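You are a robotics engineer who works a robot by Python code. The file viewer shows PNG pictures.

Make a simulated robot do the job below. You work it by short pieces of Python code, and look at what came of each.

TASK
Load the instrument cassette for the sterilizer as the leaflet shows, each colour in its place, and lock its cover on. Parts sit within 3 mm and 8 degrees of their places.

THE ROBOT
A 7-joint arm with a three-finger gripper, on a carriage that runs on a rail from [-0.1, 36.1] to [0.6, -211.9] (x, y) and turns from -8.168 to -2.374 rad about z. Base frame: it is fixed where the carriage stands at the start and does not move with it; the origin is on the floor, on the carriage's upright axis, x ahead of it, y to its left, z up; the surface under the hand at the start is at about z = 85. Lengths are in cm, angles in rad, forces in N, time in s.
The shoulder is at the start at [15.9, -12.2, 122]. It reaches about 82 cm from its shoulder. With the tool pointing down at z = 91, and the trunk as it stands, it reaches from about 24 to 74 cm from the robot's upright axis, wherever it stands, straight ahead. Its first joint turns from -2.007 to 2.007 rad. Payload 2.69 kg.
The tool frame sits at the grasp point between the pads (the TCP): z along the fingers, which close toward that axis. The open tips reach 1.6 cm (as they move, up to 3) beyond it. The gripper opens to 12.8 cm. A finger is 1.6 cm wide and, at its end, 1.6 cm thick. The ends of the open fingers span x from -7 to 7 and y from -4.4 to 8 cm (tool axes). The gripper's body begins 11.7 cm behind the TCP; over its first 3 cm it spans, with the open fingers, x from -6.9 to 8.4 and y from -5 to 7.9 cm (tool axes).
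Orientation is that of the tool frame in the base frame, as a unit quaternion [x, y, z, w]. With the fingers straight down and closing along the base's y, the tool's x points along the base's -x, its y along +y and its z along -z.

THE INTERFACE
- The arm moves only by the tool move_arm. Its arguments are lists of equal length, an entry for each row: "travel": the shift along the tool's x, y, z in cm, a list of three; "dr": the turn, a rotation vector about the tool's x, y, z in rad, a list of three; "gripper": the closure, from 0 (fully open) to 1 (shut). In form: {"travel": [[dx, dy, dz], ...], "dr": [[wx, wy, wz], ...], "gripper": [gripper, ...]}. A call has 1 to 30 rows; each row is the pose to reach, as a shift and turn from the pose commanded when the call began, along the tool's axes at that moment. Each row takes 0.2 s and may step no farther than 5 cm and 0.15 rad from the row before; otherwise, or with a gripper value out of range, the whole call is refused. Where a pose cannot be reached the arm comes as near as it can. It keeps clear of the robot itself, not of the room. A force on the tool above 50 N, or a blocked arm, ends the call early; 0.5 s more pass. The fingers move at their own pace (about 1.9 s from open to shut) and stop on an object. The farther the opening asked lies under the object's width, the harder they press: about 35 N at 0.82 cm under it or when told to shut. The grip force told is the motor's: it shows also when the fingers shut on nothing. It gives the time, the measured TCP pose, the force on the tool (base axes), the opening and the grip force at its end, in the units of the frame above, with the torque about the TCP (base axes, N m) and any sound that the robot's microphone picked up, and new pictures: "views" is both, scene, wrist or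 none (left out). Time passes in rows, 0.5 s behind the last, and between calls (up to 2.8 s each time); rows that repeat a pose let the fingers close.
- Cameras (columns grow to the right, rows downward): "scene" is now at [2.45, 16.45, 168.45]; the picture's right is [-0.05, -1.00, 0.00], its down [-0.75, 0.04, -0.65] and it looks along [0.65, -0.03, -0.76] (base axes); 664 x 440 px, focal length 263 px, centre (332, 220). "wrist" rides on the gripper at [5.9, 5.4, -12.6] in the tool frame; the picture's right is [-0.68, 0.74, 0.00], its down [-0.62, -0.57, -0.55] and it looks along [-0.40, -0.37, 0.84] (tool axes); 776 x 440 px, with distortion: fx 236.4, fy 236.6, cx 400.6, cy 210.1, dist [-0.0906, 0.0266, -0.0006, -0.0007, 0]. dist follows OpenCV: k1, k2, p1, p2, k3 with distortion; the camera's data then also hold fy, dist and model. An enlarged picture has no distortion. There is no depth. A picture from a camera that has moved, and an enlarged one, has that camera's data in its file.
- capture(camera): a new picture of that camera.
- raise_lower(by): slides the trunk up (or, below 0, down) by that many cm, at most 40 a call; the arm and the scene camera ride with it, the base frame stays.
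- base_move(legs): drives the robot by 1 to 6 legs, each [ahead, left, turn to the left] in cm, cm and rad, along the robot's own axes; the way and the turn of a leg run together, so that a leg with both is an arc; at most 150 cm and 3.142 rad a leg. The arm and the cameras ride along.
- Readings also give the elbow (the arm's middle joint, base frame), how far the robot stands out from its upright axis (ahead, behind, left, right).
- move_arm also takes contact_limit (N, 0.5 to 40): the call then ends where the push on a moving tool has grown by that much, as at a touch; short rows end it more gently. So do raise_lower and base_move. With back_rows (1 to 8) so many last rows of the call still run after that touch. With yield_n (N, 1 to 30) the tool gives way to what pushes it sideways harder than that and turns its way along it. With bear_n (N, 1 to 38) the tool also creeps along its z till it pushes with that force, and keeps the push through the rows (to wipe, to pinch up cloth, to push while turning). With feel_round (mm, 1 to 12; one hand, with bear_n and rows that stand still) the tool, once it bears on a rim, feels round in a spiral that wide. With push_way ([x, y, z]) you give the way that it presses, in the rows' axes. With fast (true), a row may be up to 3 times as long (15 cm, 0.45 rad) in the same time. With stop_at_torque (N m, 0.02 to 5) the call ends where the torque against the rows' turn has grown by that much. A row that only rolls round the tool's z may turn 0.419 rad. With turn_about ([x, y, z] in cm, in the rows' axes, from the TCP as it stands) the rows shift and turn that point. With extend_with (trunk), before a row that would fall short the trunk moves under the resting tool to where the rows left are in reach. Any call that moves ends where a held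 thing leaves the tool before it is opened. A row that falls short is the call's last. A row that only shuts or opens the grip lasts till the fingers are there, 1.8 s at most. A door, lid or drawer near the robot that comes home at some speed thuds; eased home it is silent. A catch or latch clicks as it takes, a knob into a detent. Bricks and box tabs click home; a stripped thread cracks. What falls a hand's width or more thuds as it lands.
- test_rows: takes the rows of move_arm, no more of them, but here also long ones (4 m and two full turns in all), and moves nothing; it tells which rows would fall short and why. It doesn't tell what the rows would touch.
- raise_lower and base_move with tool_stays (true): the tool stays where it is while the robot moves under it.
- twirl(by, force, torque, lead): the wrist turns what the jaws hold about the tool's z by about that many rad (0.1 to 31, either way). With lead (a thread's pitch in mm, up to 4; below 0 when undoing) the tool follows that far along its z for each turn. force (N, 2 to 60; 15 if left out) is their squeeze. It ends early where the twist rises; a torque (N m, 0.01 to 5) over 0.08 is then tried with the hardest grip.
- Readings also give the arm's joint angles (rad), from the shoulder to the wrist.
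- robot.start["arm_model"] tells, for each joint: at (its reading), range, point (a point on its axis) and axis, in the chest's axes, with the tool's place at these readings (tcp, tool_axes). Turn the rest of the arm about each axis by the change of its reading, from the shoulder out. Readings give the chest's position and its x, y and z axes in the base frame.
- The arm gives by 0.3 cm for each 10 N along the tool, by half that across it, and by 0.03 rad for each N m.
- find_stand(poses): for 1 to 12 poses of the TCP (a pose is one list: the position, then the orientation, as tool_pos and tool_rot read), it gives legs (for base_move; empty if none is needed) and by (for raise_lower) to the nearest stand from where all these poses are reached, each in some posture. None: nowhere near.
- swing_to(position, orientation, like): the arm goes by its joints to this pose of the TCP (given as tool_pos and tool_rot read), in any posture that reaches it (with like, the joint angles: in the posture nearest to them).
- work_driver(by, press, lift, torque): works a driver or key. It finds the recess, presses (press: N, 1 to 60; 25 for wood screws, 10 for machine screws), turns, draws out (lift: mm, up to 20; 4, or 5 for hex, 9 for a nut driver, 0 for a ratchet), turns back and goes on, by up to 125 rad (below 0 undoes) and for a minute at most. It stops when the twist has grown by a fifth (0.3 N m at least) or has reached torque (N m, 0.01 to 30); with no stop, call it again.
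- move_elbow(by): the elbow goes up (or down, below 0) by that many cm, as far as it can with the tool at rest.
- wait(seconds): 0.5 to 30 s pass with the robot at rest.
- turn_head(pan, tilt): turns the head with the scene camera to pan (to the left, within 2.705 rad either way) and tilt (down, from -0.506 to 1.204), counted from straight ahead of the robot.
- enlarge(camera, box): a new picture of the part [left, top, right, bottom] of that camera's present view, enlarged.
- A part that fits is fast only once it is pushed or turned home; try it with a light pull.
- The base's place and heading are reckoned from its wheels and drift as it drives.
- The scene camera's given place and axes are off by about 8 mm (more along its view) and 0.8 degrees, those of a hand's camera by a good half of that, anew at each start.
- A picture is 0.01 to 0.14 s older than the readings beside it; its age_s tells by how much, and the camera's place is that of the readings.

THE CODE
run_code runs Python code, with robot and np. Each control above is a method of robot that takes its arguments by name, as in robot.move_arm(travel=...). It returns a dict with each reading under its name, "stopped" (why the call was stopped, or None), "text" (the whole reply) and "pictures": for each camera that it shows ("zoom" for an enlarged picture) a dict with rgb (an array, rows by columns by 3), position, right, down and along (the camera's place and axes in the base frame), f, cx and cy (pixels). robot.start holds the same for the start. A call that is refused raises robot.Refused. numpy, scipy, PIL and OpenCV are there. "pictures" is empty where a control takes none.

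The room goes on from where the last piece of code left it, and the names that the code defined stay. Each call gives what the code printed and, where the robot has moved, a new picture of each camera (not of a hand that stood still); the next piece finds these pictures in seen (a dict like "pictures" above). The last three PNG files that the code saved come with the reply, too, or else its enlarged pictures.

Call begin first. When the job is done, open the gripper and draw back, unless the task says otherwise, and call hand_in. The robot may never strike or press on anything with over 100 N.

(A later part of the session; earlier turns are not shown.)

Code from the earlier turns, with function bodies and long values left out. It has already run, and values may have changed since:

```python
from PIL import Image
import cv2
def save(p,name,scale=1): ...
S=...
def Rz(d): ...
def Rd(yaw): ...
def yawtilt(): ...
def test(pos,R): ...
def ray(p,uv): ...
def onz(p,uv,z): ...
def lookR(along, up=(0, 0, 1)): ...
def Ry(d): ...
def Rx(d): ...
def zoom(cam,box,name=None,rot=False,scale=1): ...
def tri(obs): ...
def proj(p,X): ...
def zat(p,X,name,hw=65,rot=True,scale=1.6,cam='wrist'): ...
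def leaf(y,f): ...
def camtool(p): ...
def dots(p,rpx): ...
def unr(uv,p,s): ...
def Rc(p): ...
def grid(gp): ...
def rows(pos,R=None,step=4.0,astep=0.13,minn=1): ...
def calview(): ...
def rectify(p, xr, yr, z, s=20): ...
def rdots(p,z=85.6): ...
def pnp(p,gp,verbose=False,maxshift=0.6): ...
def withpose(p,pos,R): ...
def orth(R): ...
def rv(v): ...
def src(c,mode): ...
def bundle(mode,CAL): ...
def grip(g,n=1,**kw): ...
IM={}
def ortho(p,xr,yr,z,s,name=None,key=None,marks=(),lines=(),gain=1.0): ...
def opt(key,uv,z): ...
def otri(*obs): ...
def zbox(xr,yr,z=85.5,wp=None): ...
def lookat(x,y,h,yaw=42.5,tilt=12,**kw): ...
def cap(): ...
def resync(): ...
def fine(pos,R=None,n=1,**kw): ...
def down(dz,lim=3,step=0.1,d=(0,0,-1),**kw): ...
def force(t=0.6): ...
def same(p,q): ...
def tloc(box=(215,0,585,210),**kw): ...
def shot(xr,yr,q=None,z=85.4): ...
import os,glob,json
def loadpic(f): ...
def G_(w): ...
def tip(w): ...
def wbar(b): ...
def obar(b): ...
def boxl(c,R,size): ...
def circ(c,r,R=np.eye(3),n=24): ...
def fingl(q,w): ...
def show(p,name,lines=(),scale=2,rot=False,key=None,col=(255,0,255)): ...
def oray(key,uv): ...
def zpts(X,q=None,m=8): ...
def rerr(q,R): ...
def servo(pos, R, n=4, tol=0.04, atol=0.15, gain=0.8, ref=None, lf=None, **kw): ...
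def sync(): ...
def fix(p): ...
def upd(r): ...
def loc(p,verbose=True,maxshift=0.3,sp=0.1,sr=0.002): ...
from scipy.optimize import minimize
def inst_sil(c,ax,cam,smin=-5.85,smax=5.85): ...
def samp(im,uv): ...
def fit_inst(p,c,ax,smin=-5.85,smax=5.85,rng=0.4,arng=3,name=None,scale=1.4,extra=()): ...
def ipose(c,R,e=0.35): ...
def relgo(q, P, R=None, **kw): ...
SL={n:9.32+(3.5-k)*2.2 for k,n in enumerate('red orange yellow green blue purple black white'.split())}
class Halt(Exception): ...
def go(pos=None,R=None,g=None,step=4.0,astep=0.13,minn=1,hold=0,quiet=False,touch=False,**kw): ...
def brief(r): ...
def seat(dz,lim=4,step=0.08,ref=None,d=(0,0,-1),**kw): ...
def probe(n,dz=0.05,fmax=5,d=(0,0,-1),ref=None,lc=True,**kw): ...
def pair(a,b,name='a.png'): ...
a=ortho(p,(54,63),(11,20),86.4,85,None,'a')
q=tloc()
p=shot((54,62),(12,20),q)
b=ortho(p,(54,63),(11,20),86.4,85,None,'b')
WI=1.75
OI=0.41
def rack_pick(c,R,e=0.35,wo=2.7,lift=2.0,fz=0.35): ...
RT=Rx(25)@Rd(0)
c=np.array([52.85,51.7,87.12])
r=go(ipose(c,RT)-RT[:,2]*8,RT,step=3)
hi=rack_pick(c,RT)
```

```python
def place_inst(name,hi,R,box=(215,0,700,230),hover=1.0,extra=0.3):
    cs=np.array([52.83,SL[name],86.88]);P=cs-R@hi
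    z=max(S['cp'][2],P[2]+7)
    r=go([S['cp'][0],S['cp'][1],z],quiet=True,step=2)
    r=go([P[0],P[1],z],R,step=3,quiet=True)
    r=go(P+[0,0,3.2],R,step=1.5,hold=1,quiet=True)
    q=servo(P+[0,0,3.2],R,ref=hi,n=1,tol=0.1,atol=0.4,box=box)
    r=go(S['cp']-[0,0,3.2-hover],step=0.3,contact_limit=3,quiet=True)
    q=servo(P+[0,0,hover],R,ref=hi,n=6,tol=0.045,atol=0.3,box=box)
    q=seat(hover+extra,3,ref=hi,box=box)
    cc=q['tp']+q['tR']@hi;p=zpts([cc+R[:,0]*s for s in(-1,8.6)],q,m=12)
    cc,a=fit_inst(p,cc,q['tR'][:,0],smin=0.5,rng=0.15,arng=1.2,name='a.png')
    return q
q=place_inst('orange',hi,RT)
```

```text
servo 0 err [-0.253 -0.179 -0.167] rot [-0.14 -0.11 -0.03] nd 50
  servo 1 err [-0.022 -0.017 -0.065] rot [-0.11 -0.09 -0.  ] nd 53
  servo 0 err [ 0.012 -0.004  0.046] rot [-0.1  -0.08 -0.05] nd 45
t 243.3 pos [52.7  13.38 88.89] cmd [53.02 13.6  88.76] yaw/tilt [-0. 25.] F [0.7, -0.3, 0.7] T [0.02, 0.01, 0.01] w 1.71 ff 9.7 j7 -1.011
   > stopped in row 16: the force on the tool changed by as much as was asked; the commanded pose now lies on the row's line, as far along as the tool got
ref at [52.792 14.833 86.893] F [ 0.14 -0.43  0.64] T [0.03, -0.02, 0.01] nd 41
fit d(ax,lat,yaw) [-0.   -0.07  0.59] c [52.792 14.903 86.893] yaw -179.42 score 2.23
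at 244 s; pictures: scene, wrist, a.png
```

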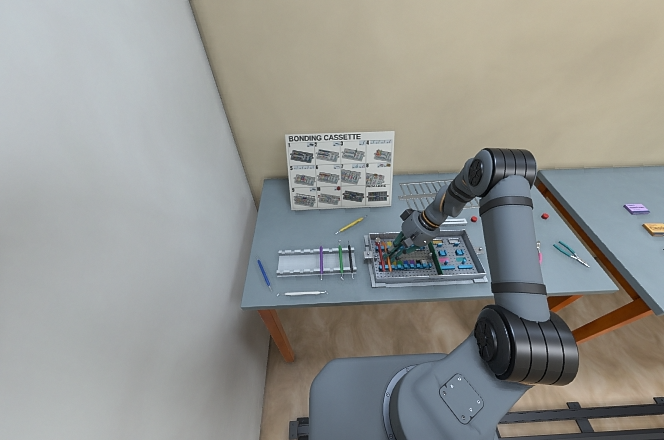

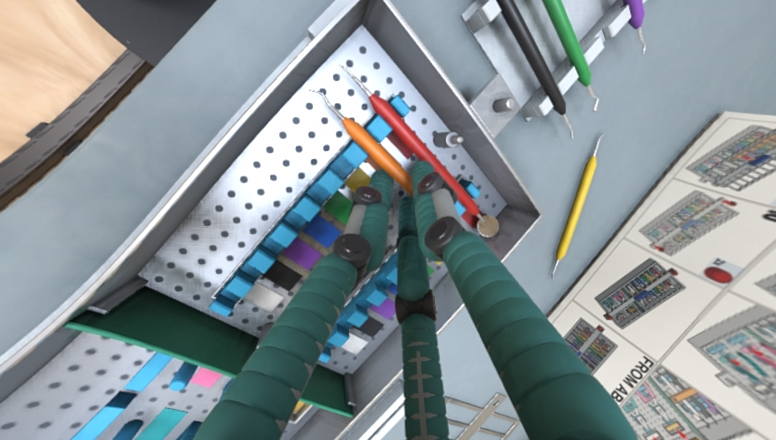

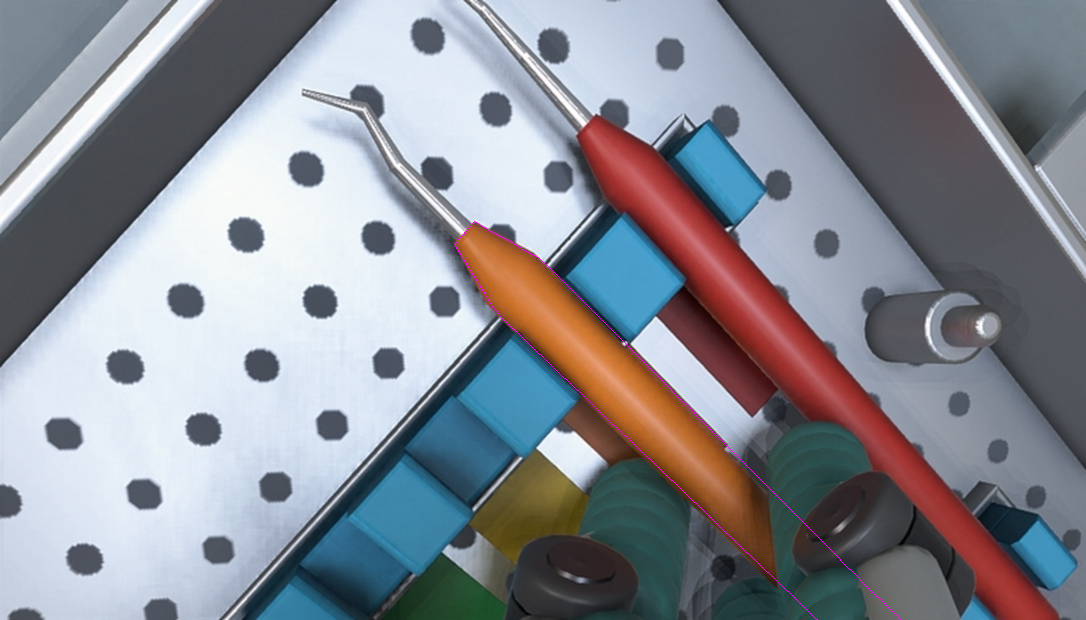

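```python
def release(wo=2.3,back=3.0):
    r=grip(G_(wo),2);r=go(S['cp']-S['cR'][:,2]*back,step=0.5,contact_limit=4,quiet=True)
    r=go(S['cp']+[0,0,4],step=2,quiet=True)
def tipviews(y0,y1):
    ym=(y0+y1)/2
    r=go([47,ym-1,96],Rd(132.5),g=0.1,hold=2,quiet=True,step=3)
    q=tloc(verbose=False,box=(200,0,600,220));p=shot((44,49),(y0,y1),q,z=86.9);a=ortho(p,(43.5,49),(y0,y1),86.88,min(130,760/(y1-y0)),None,'a')
    r=go([47,ym+1,96],Rd(-47.5),hold=2,quiet=True,step=3)
    q=tloc(verbose=False,box=(200,0,600,220));p=shot((44,49),(y0,y1),q,z=86.9);b=ortho(p,(43.5,49),(y0,y1),86.88,min(130,760/(y1-y0)),None,'b')
    pair(a,b);print(IM['a'][0]['position'],IM['b'][0]['position'])
release();tipviews(13,18.5)
```

```text
[ 47.149   7.183 108.123] [ 46.82   24.218 108.15 ]
at 257 s; pictures: scene, wrist, a.png
```

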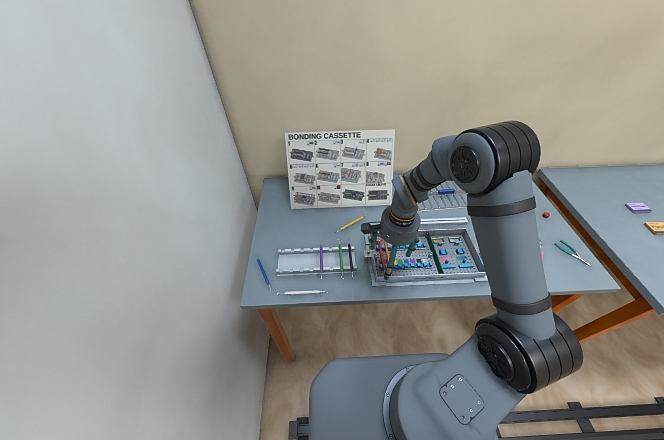

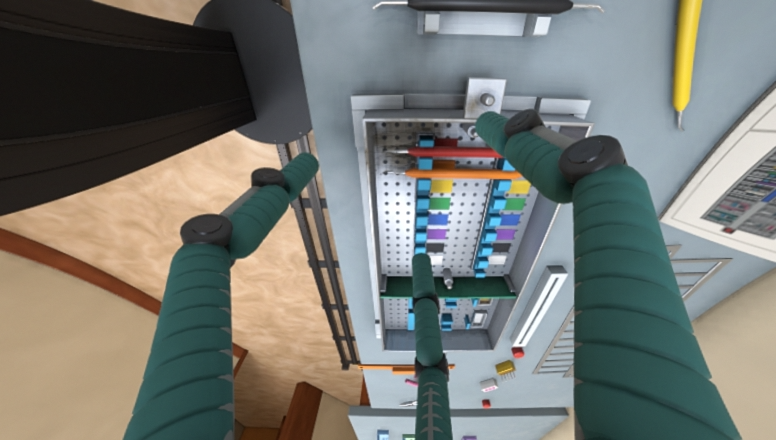

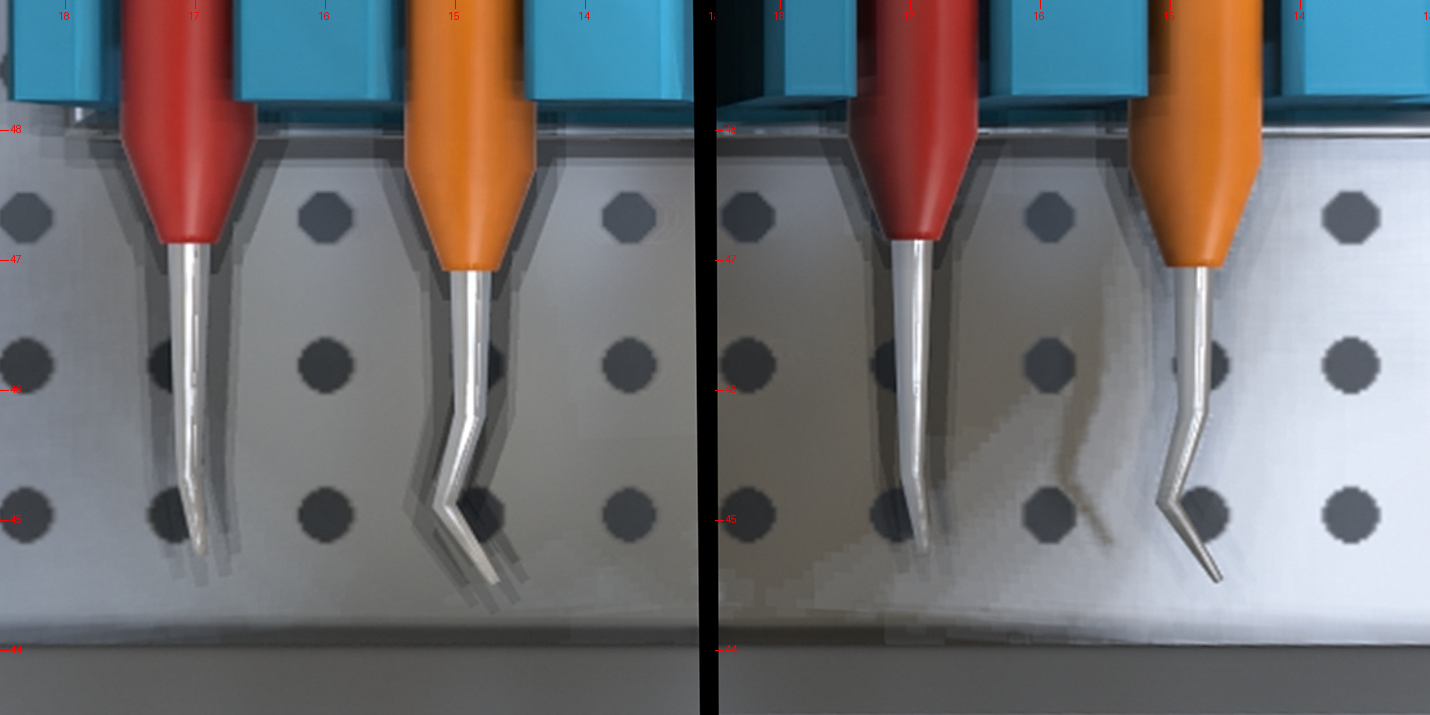

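```python
def table_pick(c,R,wo=3.0):
    c=np.array(c,float);ax=R[:,0].copy();e=0.39;P=ipose(c,R,e)
    r=go(P+[0,0,1.8],R,step=1.5,hold=1,g=G_(wo),quiet=True)
    for back,rg,ar in((1.0,0.45,3),(0.35,0.2,1.2)):
        q=cap();p=zpts([c+ax*s for s in(-1,8.6)],q,m=12);c,a=fit_inst(p,c,ax,smin=-0.3,rng=rg,arng=ar)
        yw=np.degrees(np.arctan2(np.cross(ax,a)[2],ax@a))
        if abs(yw)>0.8 and back>0.5: R=Rz(yw)@R;ax=R[:,0].copy()
        P=ipose(c,R,e)
        r=relgo(q,P+[0,0,back],R if back>0.5 else None,quiet=True,hold=1)
    r=grip(G_(2.4),1)
    r=go(S['cp']-[0,0,0.8],step=0.07,contact_limit=2,quiet=True,touch=True)
    if not r.get('bad'): raise Halt('no table touch')
    r=go(S['cp']+[0,0,0.06],quiet=True,hold=1)
    q=cap();c[2]=q['tp'][2]-0.06-tip(2.4)+0.46
    p=zpts([c+ax*s for s in(-1,8.6)],q,m=12);c,a=fit_inst(p,c,ax,smin=0,rng=0.2,arng=1.2);h=q['tR'].T@(c-q['tp']);print('before closing, in tool',h,force())
    if abs(h[1]-0.38)>0.08:
        r=go(S['cp']+q['tR']@[0,h[1]-0.38,0]*0.8,quiet=True,contact_limit=4)
        q=cap();p=zpts([c+ax*s for s in(-1,8.6)],q,m=12);c,a=fit_inst(p,c,ax,smin=0,rng=0.2,arng=1.2);h=q['tR'].T@(c-q['tp']);print('before closing, in tool',h)
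    p0=p
    r=grip(G_(WI-0.35),3);brief(r)
    r=go(S['cp']+[0,0,2],step=0.4,contact_limit=6,quiet=True)
    q=cap();h[1]=OI;cc=q['tp']+q['tR']@h;p=zpts([cc+q['tR'][:,0]*s for s in(-1,8.6)],q,m=12)
    cc,a=fit_inst(p,cc,q['tR'][:,0],smin=0.5,rng=0.2,arng=1.2);h=q['tR'].T@(cc-q['tp']);print('held, in tool',h,q['tR'].T@a,'w',S['last']['gripper_width'])
    A,Bb,n,s=inst_sil(cc,a,p['position'])
    pair(show(p0,None,scale=1),show(p,None,[list(A)+list(Bb[::-1])+[A[0]]],scale=1))
    return h
c=np.array([69.67,25.99,85.52]);R=Rd(122.9)
r=go([58,20,99],Rd(40),g=G_(3),quiet=True)
r=go(ipose(c,R)+[0,0,8],R,step=3)
hi=table_pick(c,R)
```

```text
t 262.5 pos [69.79 26.34 95.89] cmd [70.01 26.21 95.96] yaw/tilt [123.4   0.1] F [0.1, -0.1, 0.3] T [-0.02, 0.01, -0.01] w 2.95 ff 0.0 j7 -2.306
fit d(ax,lat,yaw) [ 0.09 -0.04 -0.18] c [69.682 25.891 85.52 ] yaw -57.28 score 2.15
fit d(ax,lat,yaw) [-0.09  0.03 -0.24] c [69.66  25.987 85.52 ] yaw -57.34 score 2.18
t 267.9 pos [69.87 26.11 87.99] cmd [70.13 26.19 87.41] yaw/tilt [122.9   0.2] F [0.2, 0.4, 0.2] T [-0.03, 0.01, 0.0] w 2.35 ff 0.2 j7 -2.251
   > stopped in row 7: the force on the tool changed by as much as was asked; the commanded pose now lies on the row's line, as far along as the tool got
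fit d(ax,lat,yaw) [ 0.08 -0.11 -0.17] c [69.609 25.864 85.388] yaw -57.27 score 2.17
before closing, in tool [-0.04   0.493  2.473] [-0.2   0.23 -0.07]
fit d(ax,lat,yaw) [ 0.02  0.04 -0.19] c [69.656 25.865 85.388] yaw -57.29 score 2.12
before closing, in tool [-0.062  0.291  2.644]
t 270.7 pos [69.82 26.13 87.91] cmd [69.96 26.06 87.92] yaw/tilt [122.9   0.2] F [-0.05, 0.04, 0.1] T [0.01, 0.0, -0.01] w 1.71 ff 9.6 j7 -2.248
fit d(ax,lat,yaw) [-0.03  0.07 -0.3 ] c [69.6   26.05  87.369] yaw -57.57 score 2.07
held, in tool [-0.092  0.337  2.644] [1.    0.005 0.   ] w 1.71
at 272 s; pictures: scene, wrist, a.png
```

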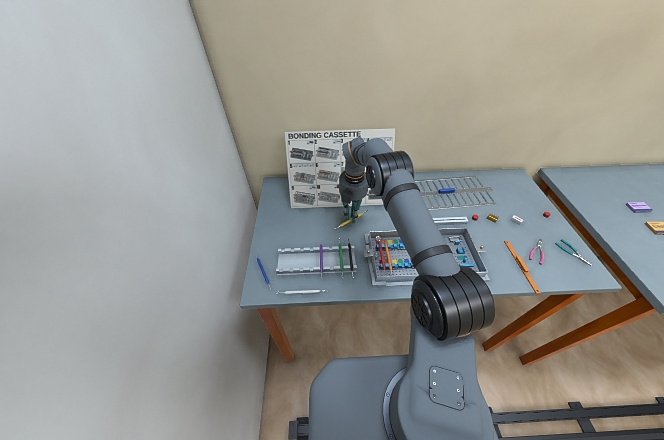

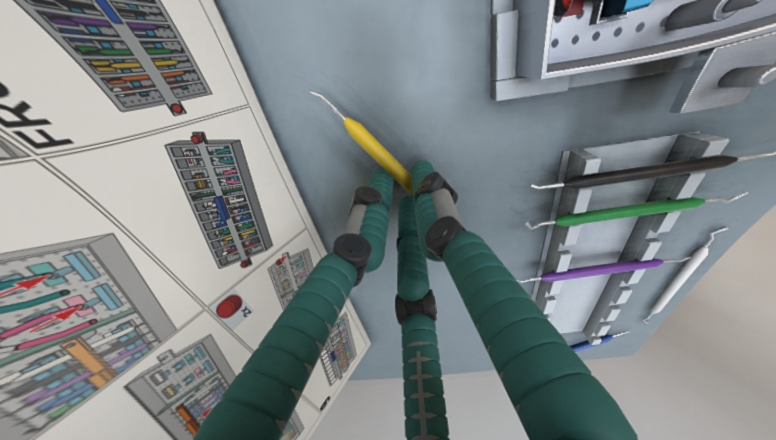

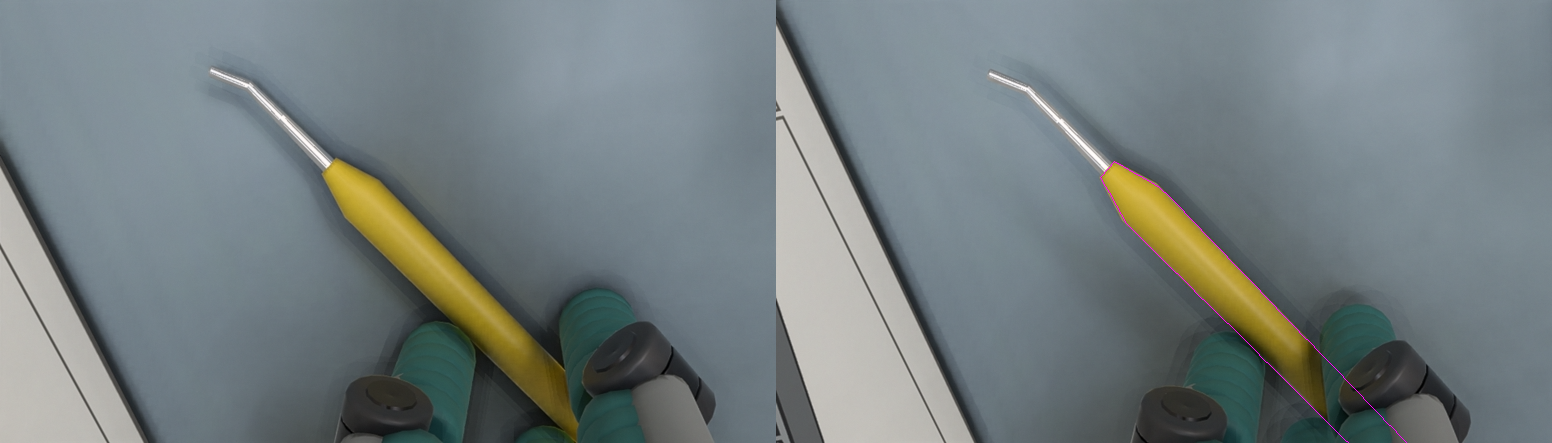

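```python
def fit_edges(p,segs,org,rng=0.35,arng=0,e=0.04,ds=0.15):
    im=cv2.GaussianBlur(np.sqrt(np.asarray(p['rgb']).astype(np.float32)),(0,0),0.8);H,Wd=im.shape[:2]
    X=[];N=[]
    for a,b in segs:
        a=np.array(a,float);b=np.array(b,float);n=max(2,int(np.linalg.norm(b-a)/ds));t=(np.arange(n)+.5)/n
        P=a+t[:,None]*(b-a);m=np.cross(b-a,P-p['position']);X.append(P);N.append(m/np.linalg.norm(m,axis=1)[:,None])
    X=np.vstack(X);N=np.vstack(N);org=np.array(org,float)
    uv=proj(p,X);ok=(uv[:,0]>15)&(uv[:,0]<Wd-15)&(uv[:,1]>15)&(uv[:,1]<H-15);X=X[ok];N=N[ok]
    def T(v,X): return (X-org)@Rz(v[2]).T+org+[v[0],v[1],0]
    def score(v,e):
        Y=T(v,X);return np.sqrt(np.linalg.norm(samp(im,proj(p,Y+e*N))-samp(im,proj(p,Y-e*N)),axis=1)).mean()
    g=np.arange(-rng,rng+.01,0.06)
    v=np.array(max((score([a,b,w],0.07),a,b,w) for a in g for b in g for w in np.arange(-arng,arng+.01,1.0))[1:])
    k=3 if arng else 2
    o=minimize(lambda u:-score(np.r_[u,np.zeros(3-k)],e),v[:k],method='Nelder-Mead',options=dict(initial_simplex=np.vstack([v,v+np.diag([0.04,0.04,0.4])])[:k+1,:k],xatol=0.003,fatol=1e-4));v=np.r_[o.x,np.zeros(3-k)]
    print('edge fit',np.round(v,2),'score',round(-o.fun,2),'n',len(X))
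    return v,[list(T(v,np.array(s,float))) for s in segs]
def rect(x0,x1,y0,y1,z): 
    c=[(x0,y0,z),(x1,y0,z),(x1,y1,z),(x0,y1,z)];return [(c[i],c[(i+1)%4]) for i in range(4)]
def rack_put(h,ys=44.9,xc=52.86):
    R=Rd(0);cs=np.array([xc,ys,87.12]);P=cs-R@h
    r=go(S['cp']+[0,0,6],quiet=True,step=2)
    r=go(P+[0,0,6],R,step=3,quiet=True)
    r=go(P+[0,0,1.3],R,step=1.5,hold=1,quiet=True)
    segs=rect(48.33,49.33,ys+0.6,ys+2.82,87.12)+rect(48.33,49.33,ys+4.02,ys+6.24,87.12)
    for i in range(4):
        q=cap();p=zpts([(48,ys-2,87),(50,ys+7,87),(48,ys+7,87),(50,ys-2,87)],q,m=12)
        v,L=fit_edges(p,segs,cs);e=q['tp']+q['tR']@h-(cs+[v[0],v[1],1.1]);print('err',e,rerr(q,R))
        if abs(e[1])<0.06 and abs(e[0])<0.1 and abs(rerr(q,R)[2])<0.4: break
        r=go(S['cp']-0.8*e,rv(-0.7*np.radians(rerr(q,R)))@S['cR'],quiet=True,hold=1)
    show(p,'a.png',L,scale=1.2)
    r=go(S['cp']-[0,0,1.5],step=0.08,contact_limit=2.5,quiet=True,touch=True)
    q=cap();c=q['tp']+q['tR']@h;print('at',c,force());return c
hi=np.array([-0.08,0.39,2.48])
c=rack_put(hi)
```

```text
edge fit [-0.12  0.11  0.  ] score 1.64 n 80
err [ 0.073 -0.074  0.365] [-0.132  0.259  0.279]
edge fit [0.08 0.08 0.  ] score 1.62 n 80
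err [-0.036  0.026  0.124] [-0.182  0.213 -0.126]
t 283.0 pos [52.57 44.55 89.71] cmd [52.72 44.57 89.11] yaw/tilt [-0.   0.2] F [-0.2, -0.8, -0.7] T [-0.03, 0.02, 0.02] w 1.71 ff 10.0 j7 0.539
   > stopped in row 16: the force on the tool changed by as much as was asked; the commanded pose now lies on the row's line, as far along as the tool got
at [52.719 45.036 87.222] [ 0.12 -1.45  0.43]
at 284 s; pictures: scene, wrist, a.png
```

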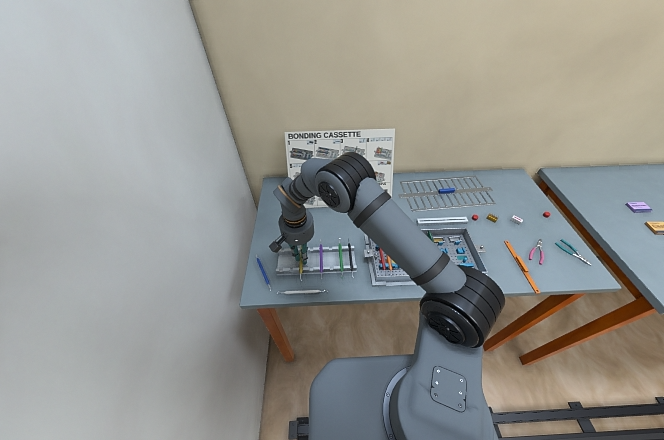

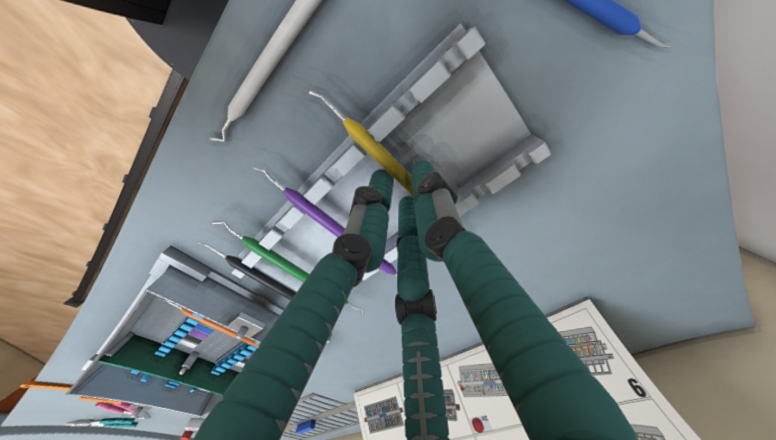

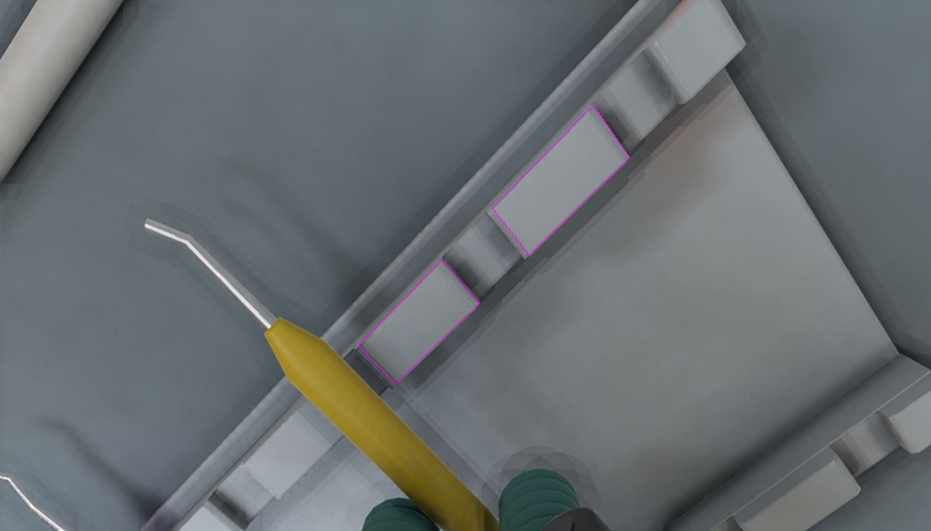

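```python
r=go(S['cp']+[0,-0.05,0],quiet=True);print(force())
release(2.4,2.0)
c=np.array([52.8,44.95,87.12])
r=go(ipose(c,RT)-RT[:,2]*5,RT,step=3,quiet=True)
hi=rack_pick(c,RT)
```

```text
[-0.24 -2.7  -0.03]
fit d(ax,lat,yaw) [ 0.03 -0.2  -0.06] c [52.768 45.153 87.12 ] yaw 179.94 score 1.93
fit d(ax,lat,yaw) [-0.05  0.21 -0.09] c [52.813 44.938 87.12 ] yaw 179.91 score 1.86
fit d(ax,lat,yaw) [ 0.04 -0.02  0.02] c [52.769 44.962 87.12 ] yaw -179.98 score 1.94
before closing, in tool [0.147 0.432 2.59 ]
fit d(ax,lat,yaw) [ 0.15 -0.03  0.05] c [52.621 44.994 87.12 ] yaw -179.95 score 1.87
before closing, in tool [0.144 0.432 2.415]
t 293.6 pos [52.76 43.58 89.1 ] cmd [52.8  43.58 89.23] yaw/tilt [-0.2 25.1] F [-0.09, 0.04, 0.1] T [0.01, 0.0, -0.02] w 1.72 ff 9.5 j7 -0.265
fit d(ax,lat,yaw) [-0.02  0.03 -0.08] c [52.688 44.97  89.265] yaw 179.83 score 2.01
held, in tool [0.122 0.383 2.402] [1.    0.001 0.001] w 1.72
at 295 s; pictures: scene, wrist, a.png
```

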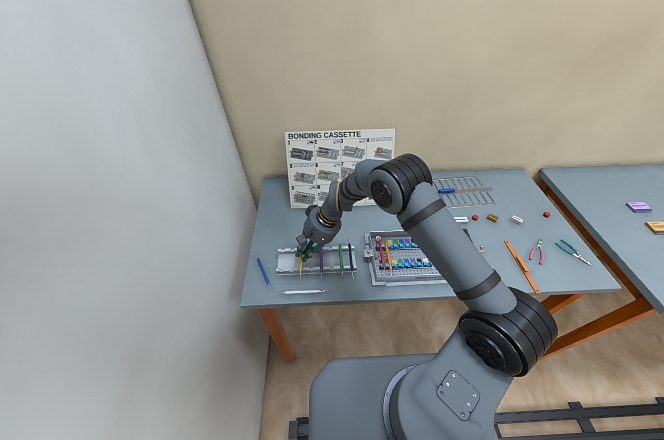

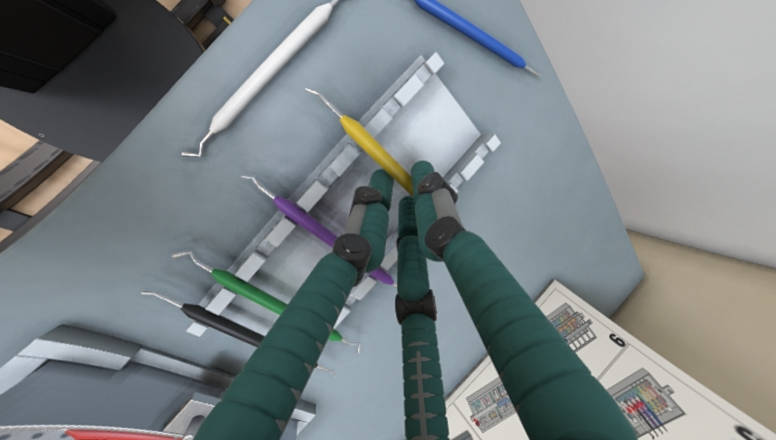

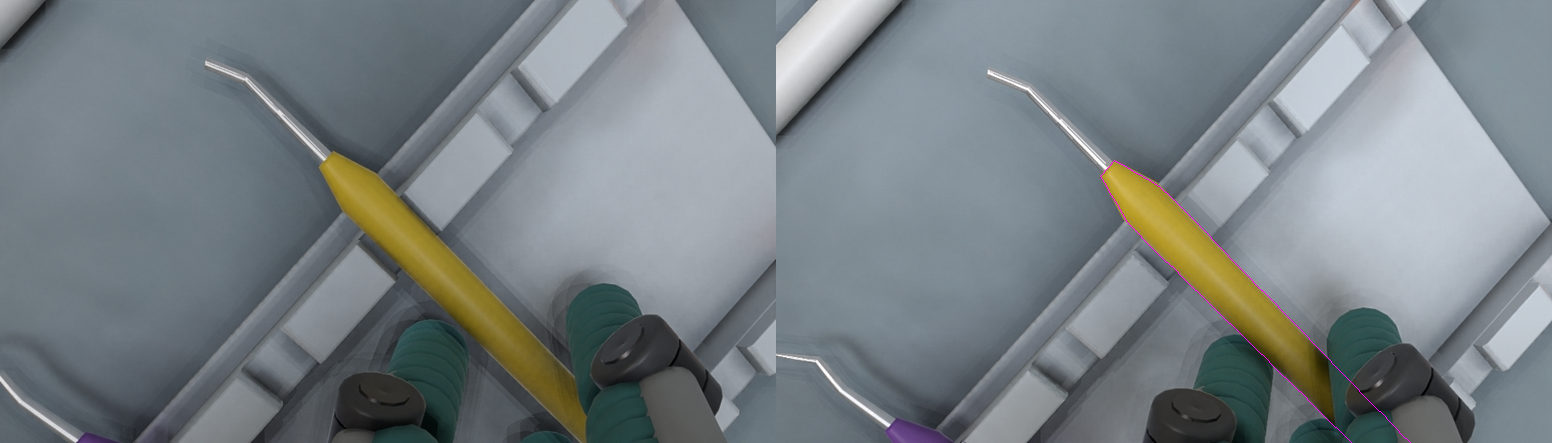

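```python
q=place_inst('yellow',hi,RT)
```

```text
servo 0 err [-0.206  0.058 -0.273] rot [ 0.27 -0.16 -0.  ] nd 49
  servo 1 err [-0.017 -0.061 -0.048] rot [ 0.12 -0.28 -0.04] nd 56
  servo 0 err [0.091 0.037 0.071] rot [ 0.11 -0.26 -0.01] nd 46
  servo 1 err [ 0.02  -0.019 -0.031] rot [ 0.13  0.2  -0.06] nd 45
t 306.9 pos [53.02 11.14 88.87] cmd [53.06 11.19 88.76] yaw/tilt [-0.2 25.2] F [0.9, 0.4, 0.0] T [0.04, -0.02, 0.05] w 1.72 ff 8.9 j7 -0.883
   > stopped in row 16: the force on the tool changed by as much as was asked; the commanded pose now lies on the row's line, as far along as the tool got
ref at [52.891 12.616 86.883] F [0.47 0.21 0.73] T [0.03, -0.02, 0.01] nd 43
fit d(ax,lat,yaw) [ 0.01 -0.02  0.18] c [52.884 12.635 86.883] yaw -179.85 score 2.14
at 307 s; pictures: scene, wrist, a.png
```

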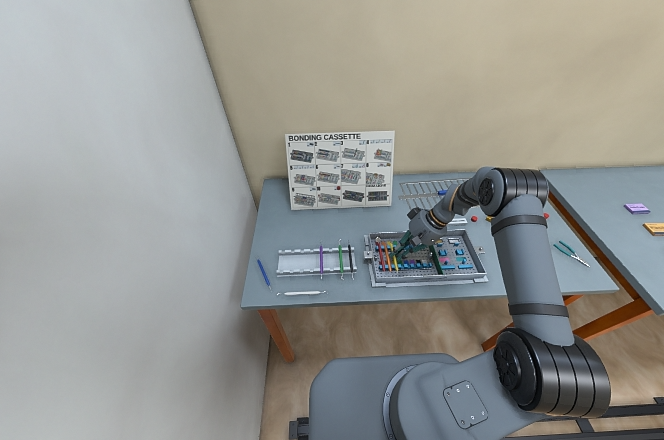

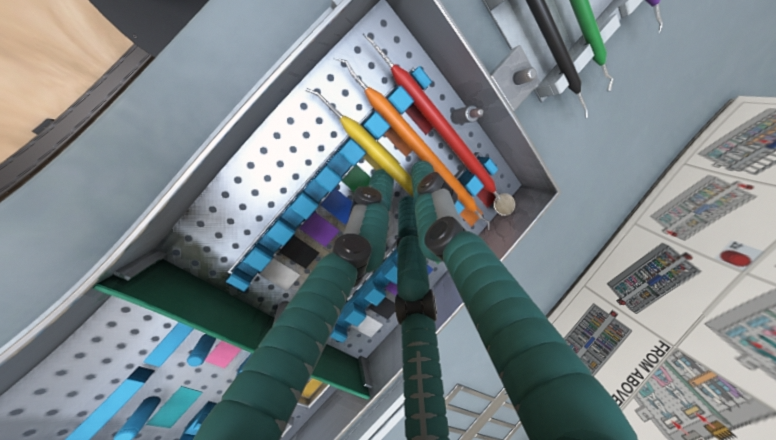

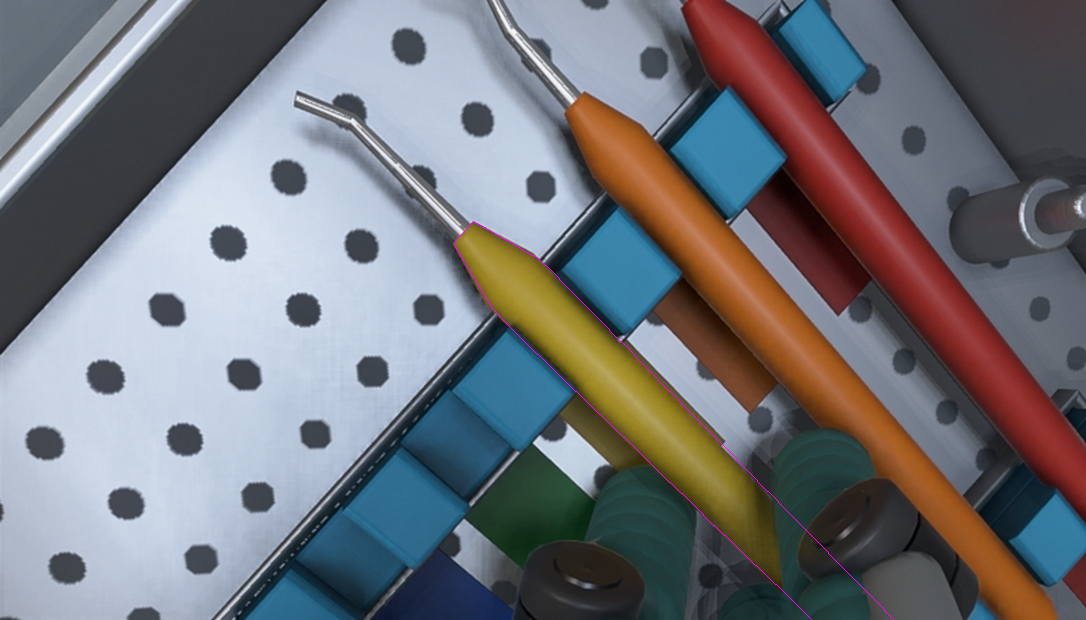

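```python
release()
c=np.array([52.86,31.25,87.12])
r=go(ipose(c,RT)+[0,0,8],RT,step=3,quiet=True)
r=go(ipose(c,RT)-RT[:,2]*4,RT,step=2,quiet=True)
hi=rack_pick(c,RT,wo=2.6)
```

```text
fit d(ax,lat,yaw) [-0.02 -0.11  0.29] c [52.883 31.362 87.12 ] yaw -179.71 score 1.71
fit d(ax,lat,yaw) [0.02 0.03 0.47] c [52.865 31.33  87.12 ] yaw -179.53 score 1.7
fit d(ax,lat,yaw) [0.01 0.02 0.31] c [52.86 31.31 87.12] yaw -179.69 score 1.75
before closing, in tool [0.095 0.484 2.662]
fit d(ax,lat,yaw) [-0.02 -0.04  0.24] c [52.88  31.346 87.12 ] yaw -179.76 score 1.68
before closing, in tool [0.126 0.46  2.317]
t 318.1 pos [52.92 29.93 89.07] cmd [53.14 29.99 89.09] yaw/tilt [-0.1 24.8] F [-0.03, 0.09, 0.31] T [0.03, -0.02, 0.0] w 1.71 ff 9.1 j7 -0.6
fit d(ax,lat,yaw) [-0.01  0.05 -0.09] c [52.877 31.232 89.221] yaw 179.82 score 1.96
held, in tool [0.119 0.364 2.295] [1.    0.001 0.001] w 1.71
at 320 s; pictures: scene, wrist, a.png
```

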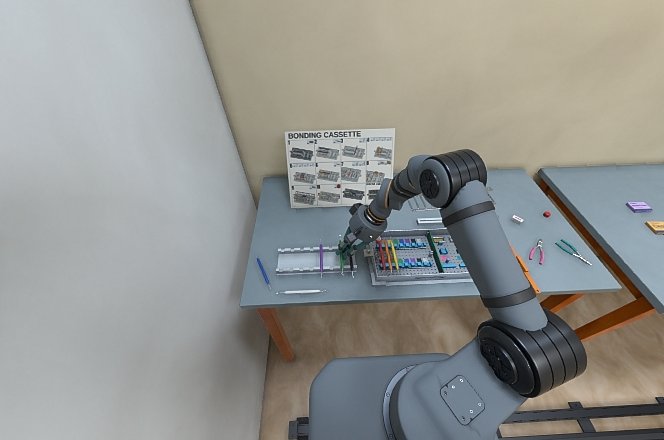

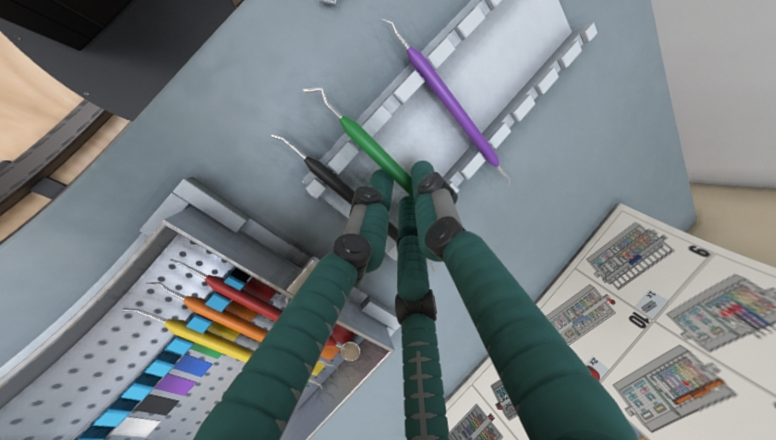

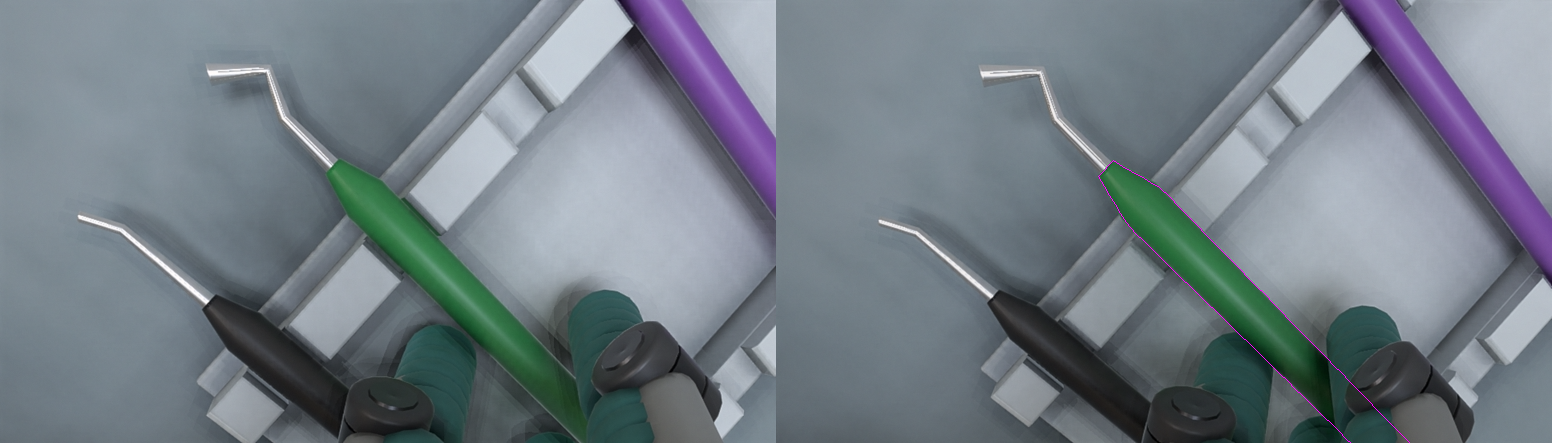

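```python
q=place_inst('green',hi,RT)
```

```text
servo 0 err [-0.298  0.006 -0.03 ] rot [-0.1  -0.1   0.01] nd 52
  servo 1 err [-0.094 -0.017 -0.028] rot [-0.13 -0.07 -0.01] nd 56
  servo 0 err [-0.047 -0.009  0.152] rot [-0.18 -0.03  0.03] nd 51
  servo 1 err [ 0.073 -0.03   0.008] rot [-0.15  0.    0.  ] nd 51
  servo 2 err [ 0.024 -0.028 -0.052] rot [-0.12 -0.08 -0.01] nd 52
t 330.1 pos [53.04  9.18 88.93] cmd [53.17  9.13 88.39] yaw/tilt [-0.1 24.8] F [0.3, 0.1, 1.1] T [0.02, -0.01, -0.03] w 1.71 ff 9.1 j7 -0.932
   > stopped in row 13: the force on the tool changed by as much as was asked; the commanded pose now lies on the row's line, as far along as the tool got
ref at [52.854 10.439 87.042] F [ 0.33 -0.3   0.62] T [0.01, -0.04, 0.01] nd 50
fit d(ax,lat,yaw) [ 0.01 -0.03  0.1 ] c [52.846 10.474 87.042] yaw -179.93 score 2.13
at 331 s; pictures: scene, wrist, a.png
```

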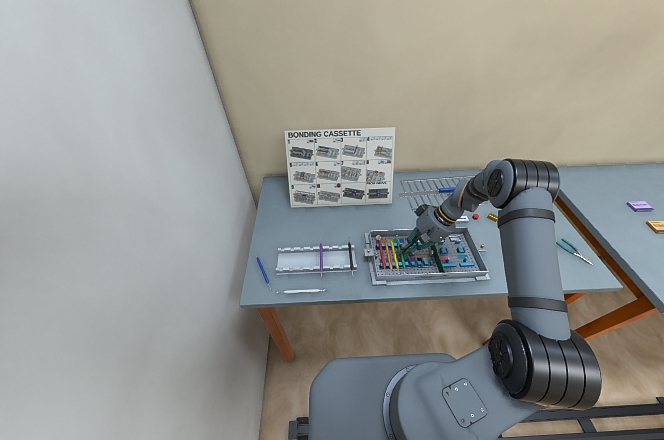

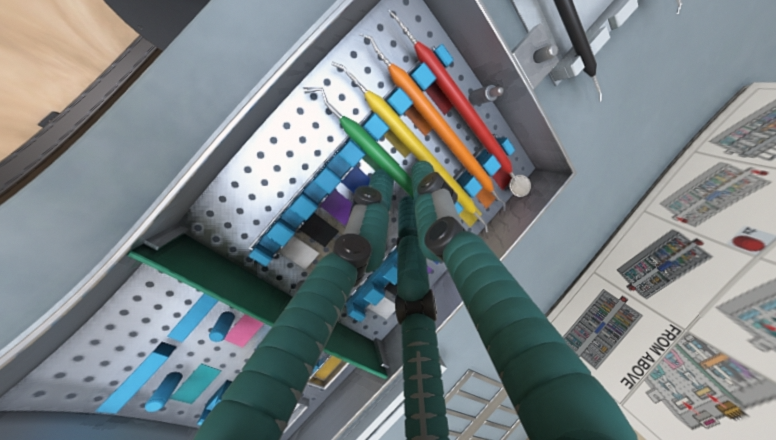

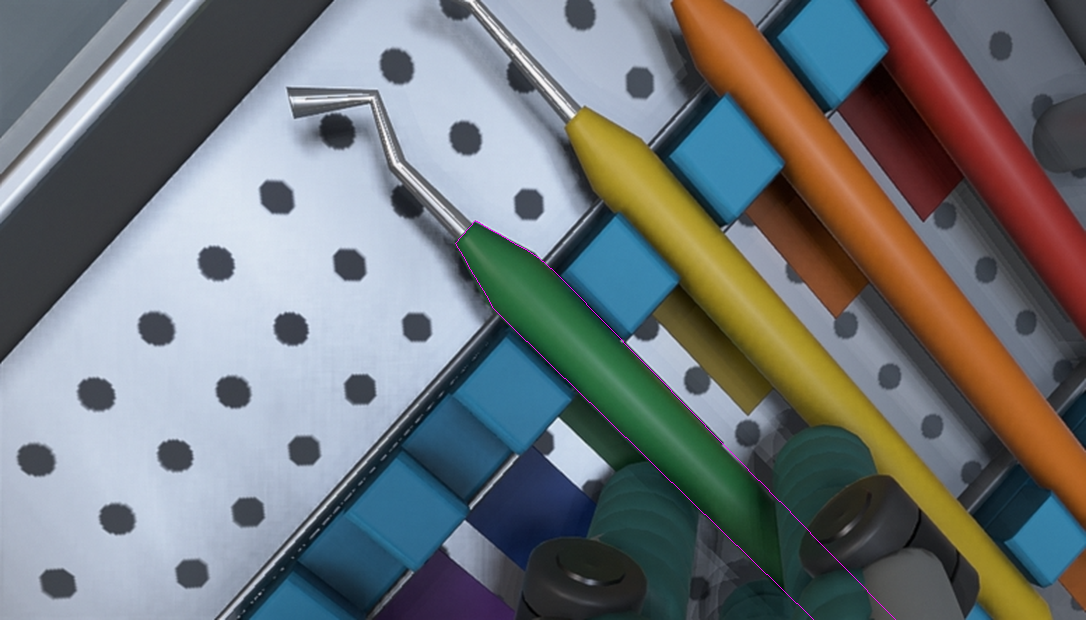

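```python
r=go(S['cp']+[0,0,0.07],quiet=True);print(force())
release(2.2);tipviews(9,18.2)
```

```text
[-0.12  0.13  0.53]
t 341.2 pos [46.92 13.02 95.98] cmd [47.  14.6 96. ] yaw/tilt [175.8   0.2] F [0.4, -0.1, -0.2] T [-0.04, 0.01, 0.06] w 11.49 ff 0.2 j7 -3.011
   > out of reach, approached as far as the arm can: row 7 (row 7: joint 7 at its end (1 is at the shoulder); short by 0.1 cm and 0.122 rad)
Traceback (most recent call last):
  File "code65", line 2, in <module>
    release(2.2);tipviews(9,18.2)
                 ~~~~~~~~^^^^^^^^
  File "code58", line 8, in tipviews
    r=go([47,ym+1,96],Rd(-47.5),hold=2,quiet=True,step=3)
  File "code52", line 17, in go
    if not (touch and r['stopped'] and not short): raise Halt('move did not end as asked')
                                                   ^^^^^^^^^^^^^^^^^^^^^^^^^^^^^^^^^^^^^^^
Halt: move did not end as asked
at 341 s; pictures: scene, wrist, 591_zoom.png, 593_zoom.png
```

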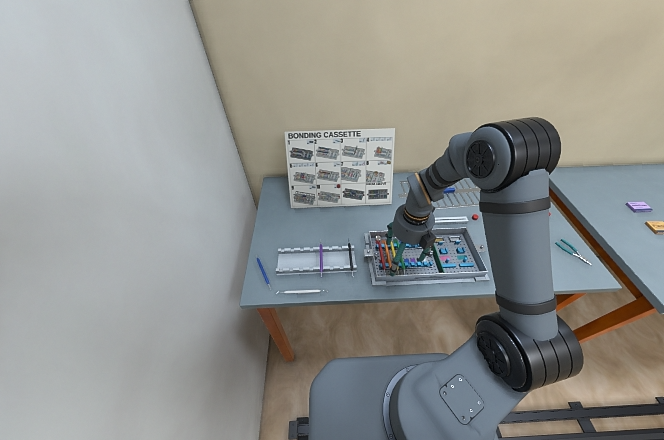

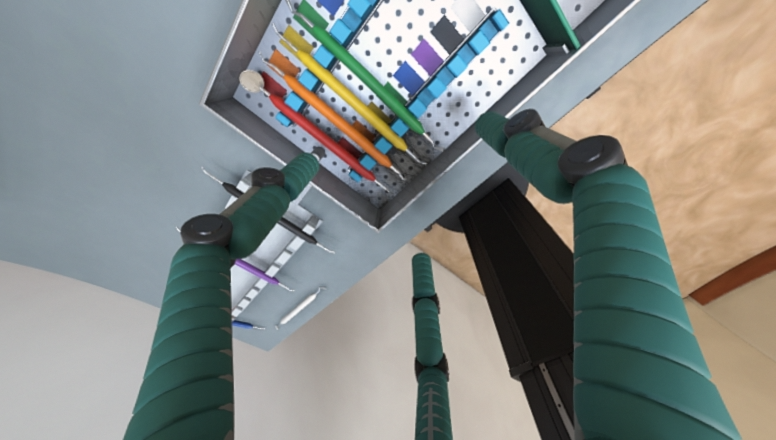

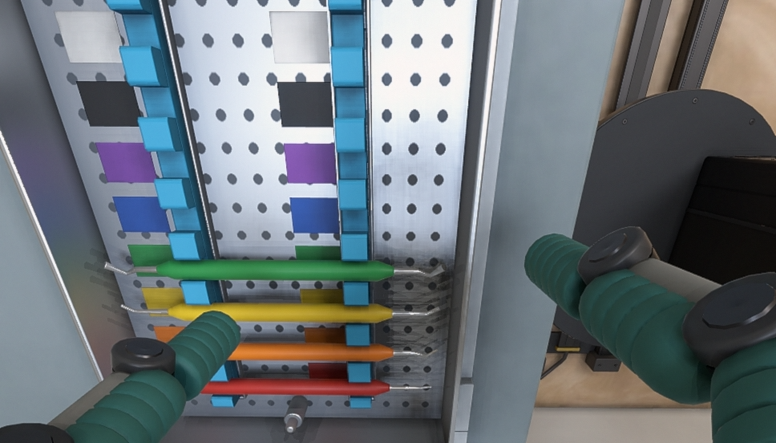

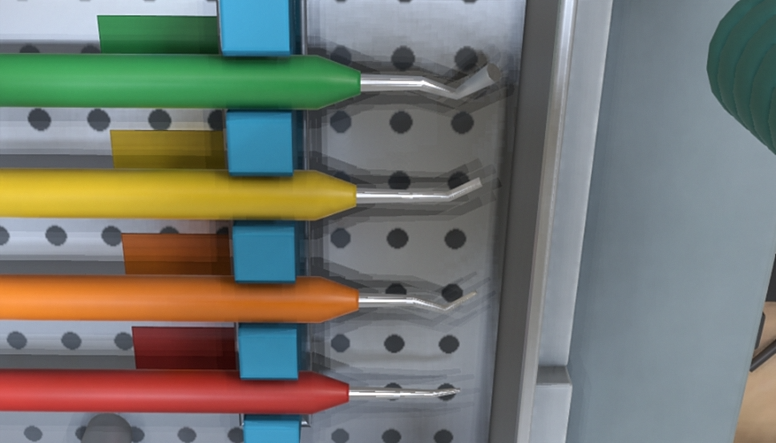

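```python
def tipviews(y0,y1,first=True):
    ym=(y0+y1)/2;s=min(130,770/(y1-y0))
    if first:
        r=go([47,ym-1,96],Rd(132.5),g=0.1,hold=2,quiet=True,step=3)
        q=tloc(verbose=False,box=(200,0,600,220));p=shot((44,49),(y0,y1),q,z=86.9);IM['a']=(p,)
    a=ortho(IM['a'][0],(43.5,49),(y0,y1),86.88,s,None,'a')
    r=go([47,ym,97],Rd(42.5),quiet=True,step=3)
    r=go([47,ym+1,96],Rd(-47.5),hold=2,quiet=True,step=3)
    q=tloc(verbose=False,box=(200,0,600,220));p=shot((44,49),(y0,y1),q,z=86.9);b=ortho(p,(43.5,49),(y0,y1),86.88,s,None,'b')
    a=ortho(IM['a'][0],(43.5,48.5),(y0,y1),86.88,min(150,1500/(y1-y0)),None,'a');b=ortho(p,(43.5,48.5),(y0,y1),86.88,min(150,1500/(y1-y0)),None,'b')
    Image.fromarray(np.vstack([np.array(a),np.array(b)])).save('a.png');print(IM['a'][0]['position'],IM['b'][0]['position'],a.size)
tipviews(9,18.2,False)
```

```text
[ 47.034   5.036 108.192] [ 46.747  22.233 108.366] (1380, 750)
at 349 s; pictures: scene, wrist, a.png
```

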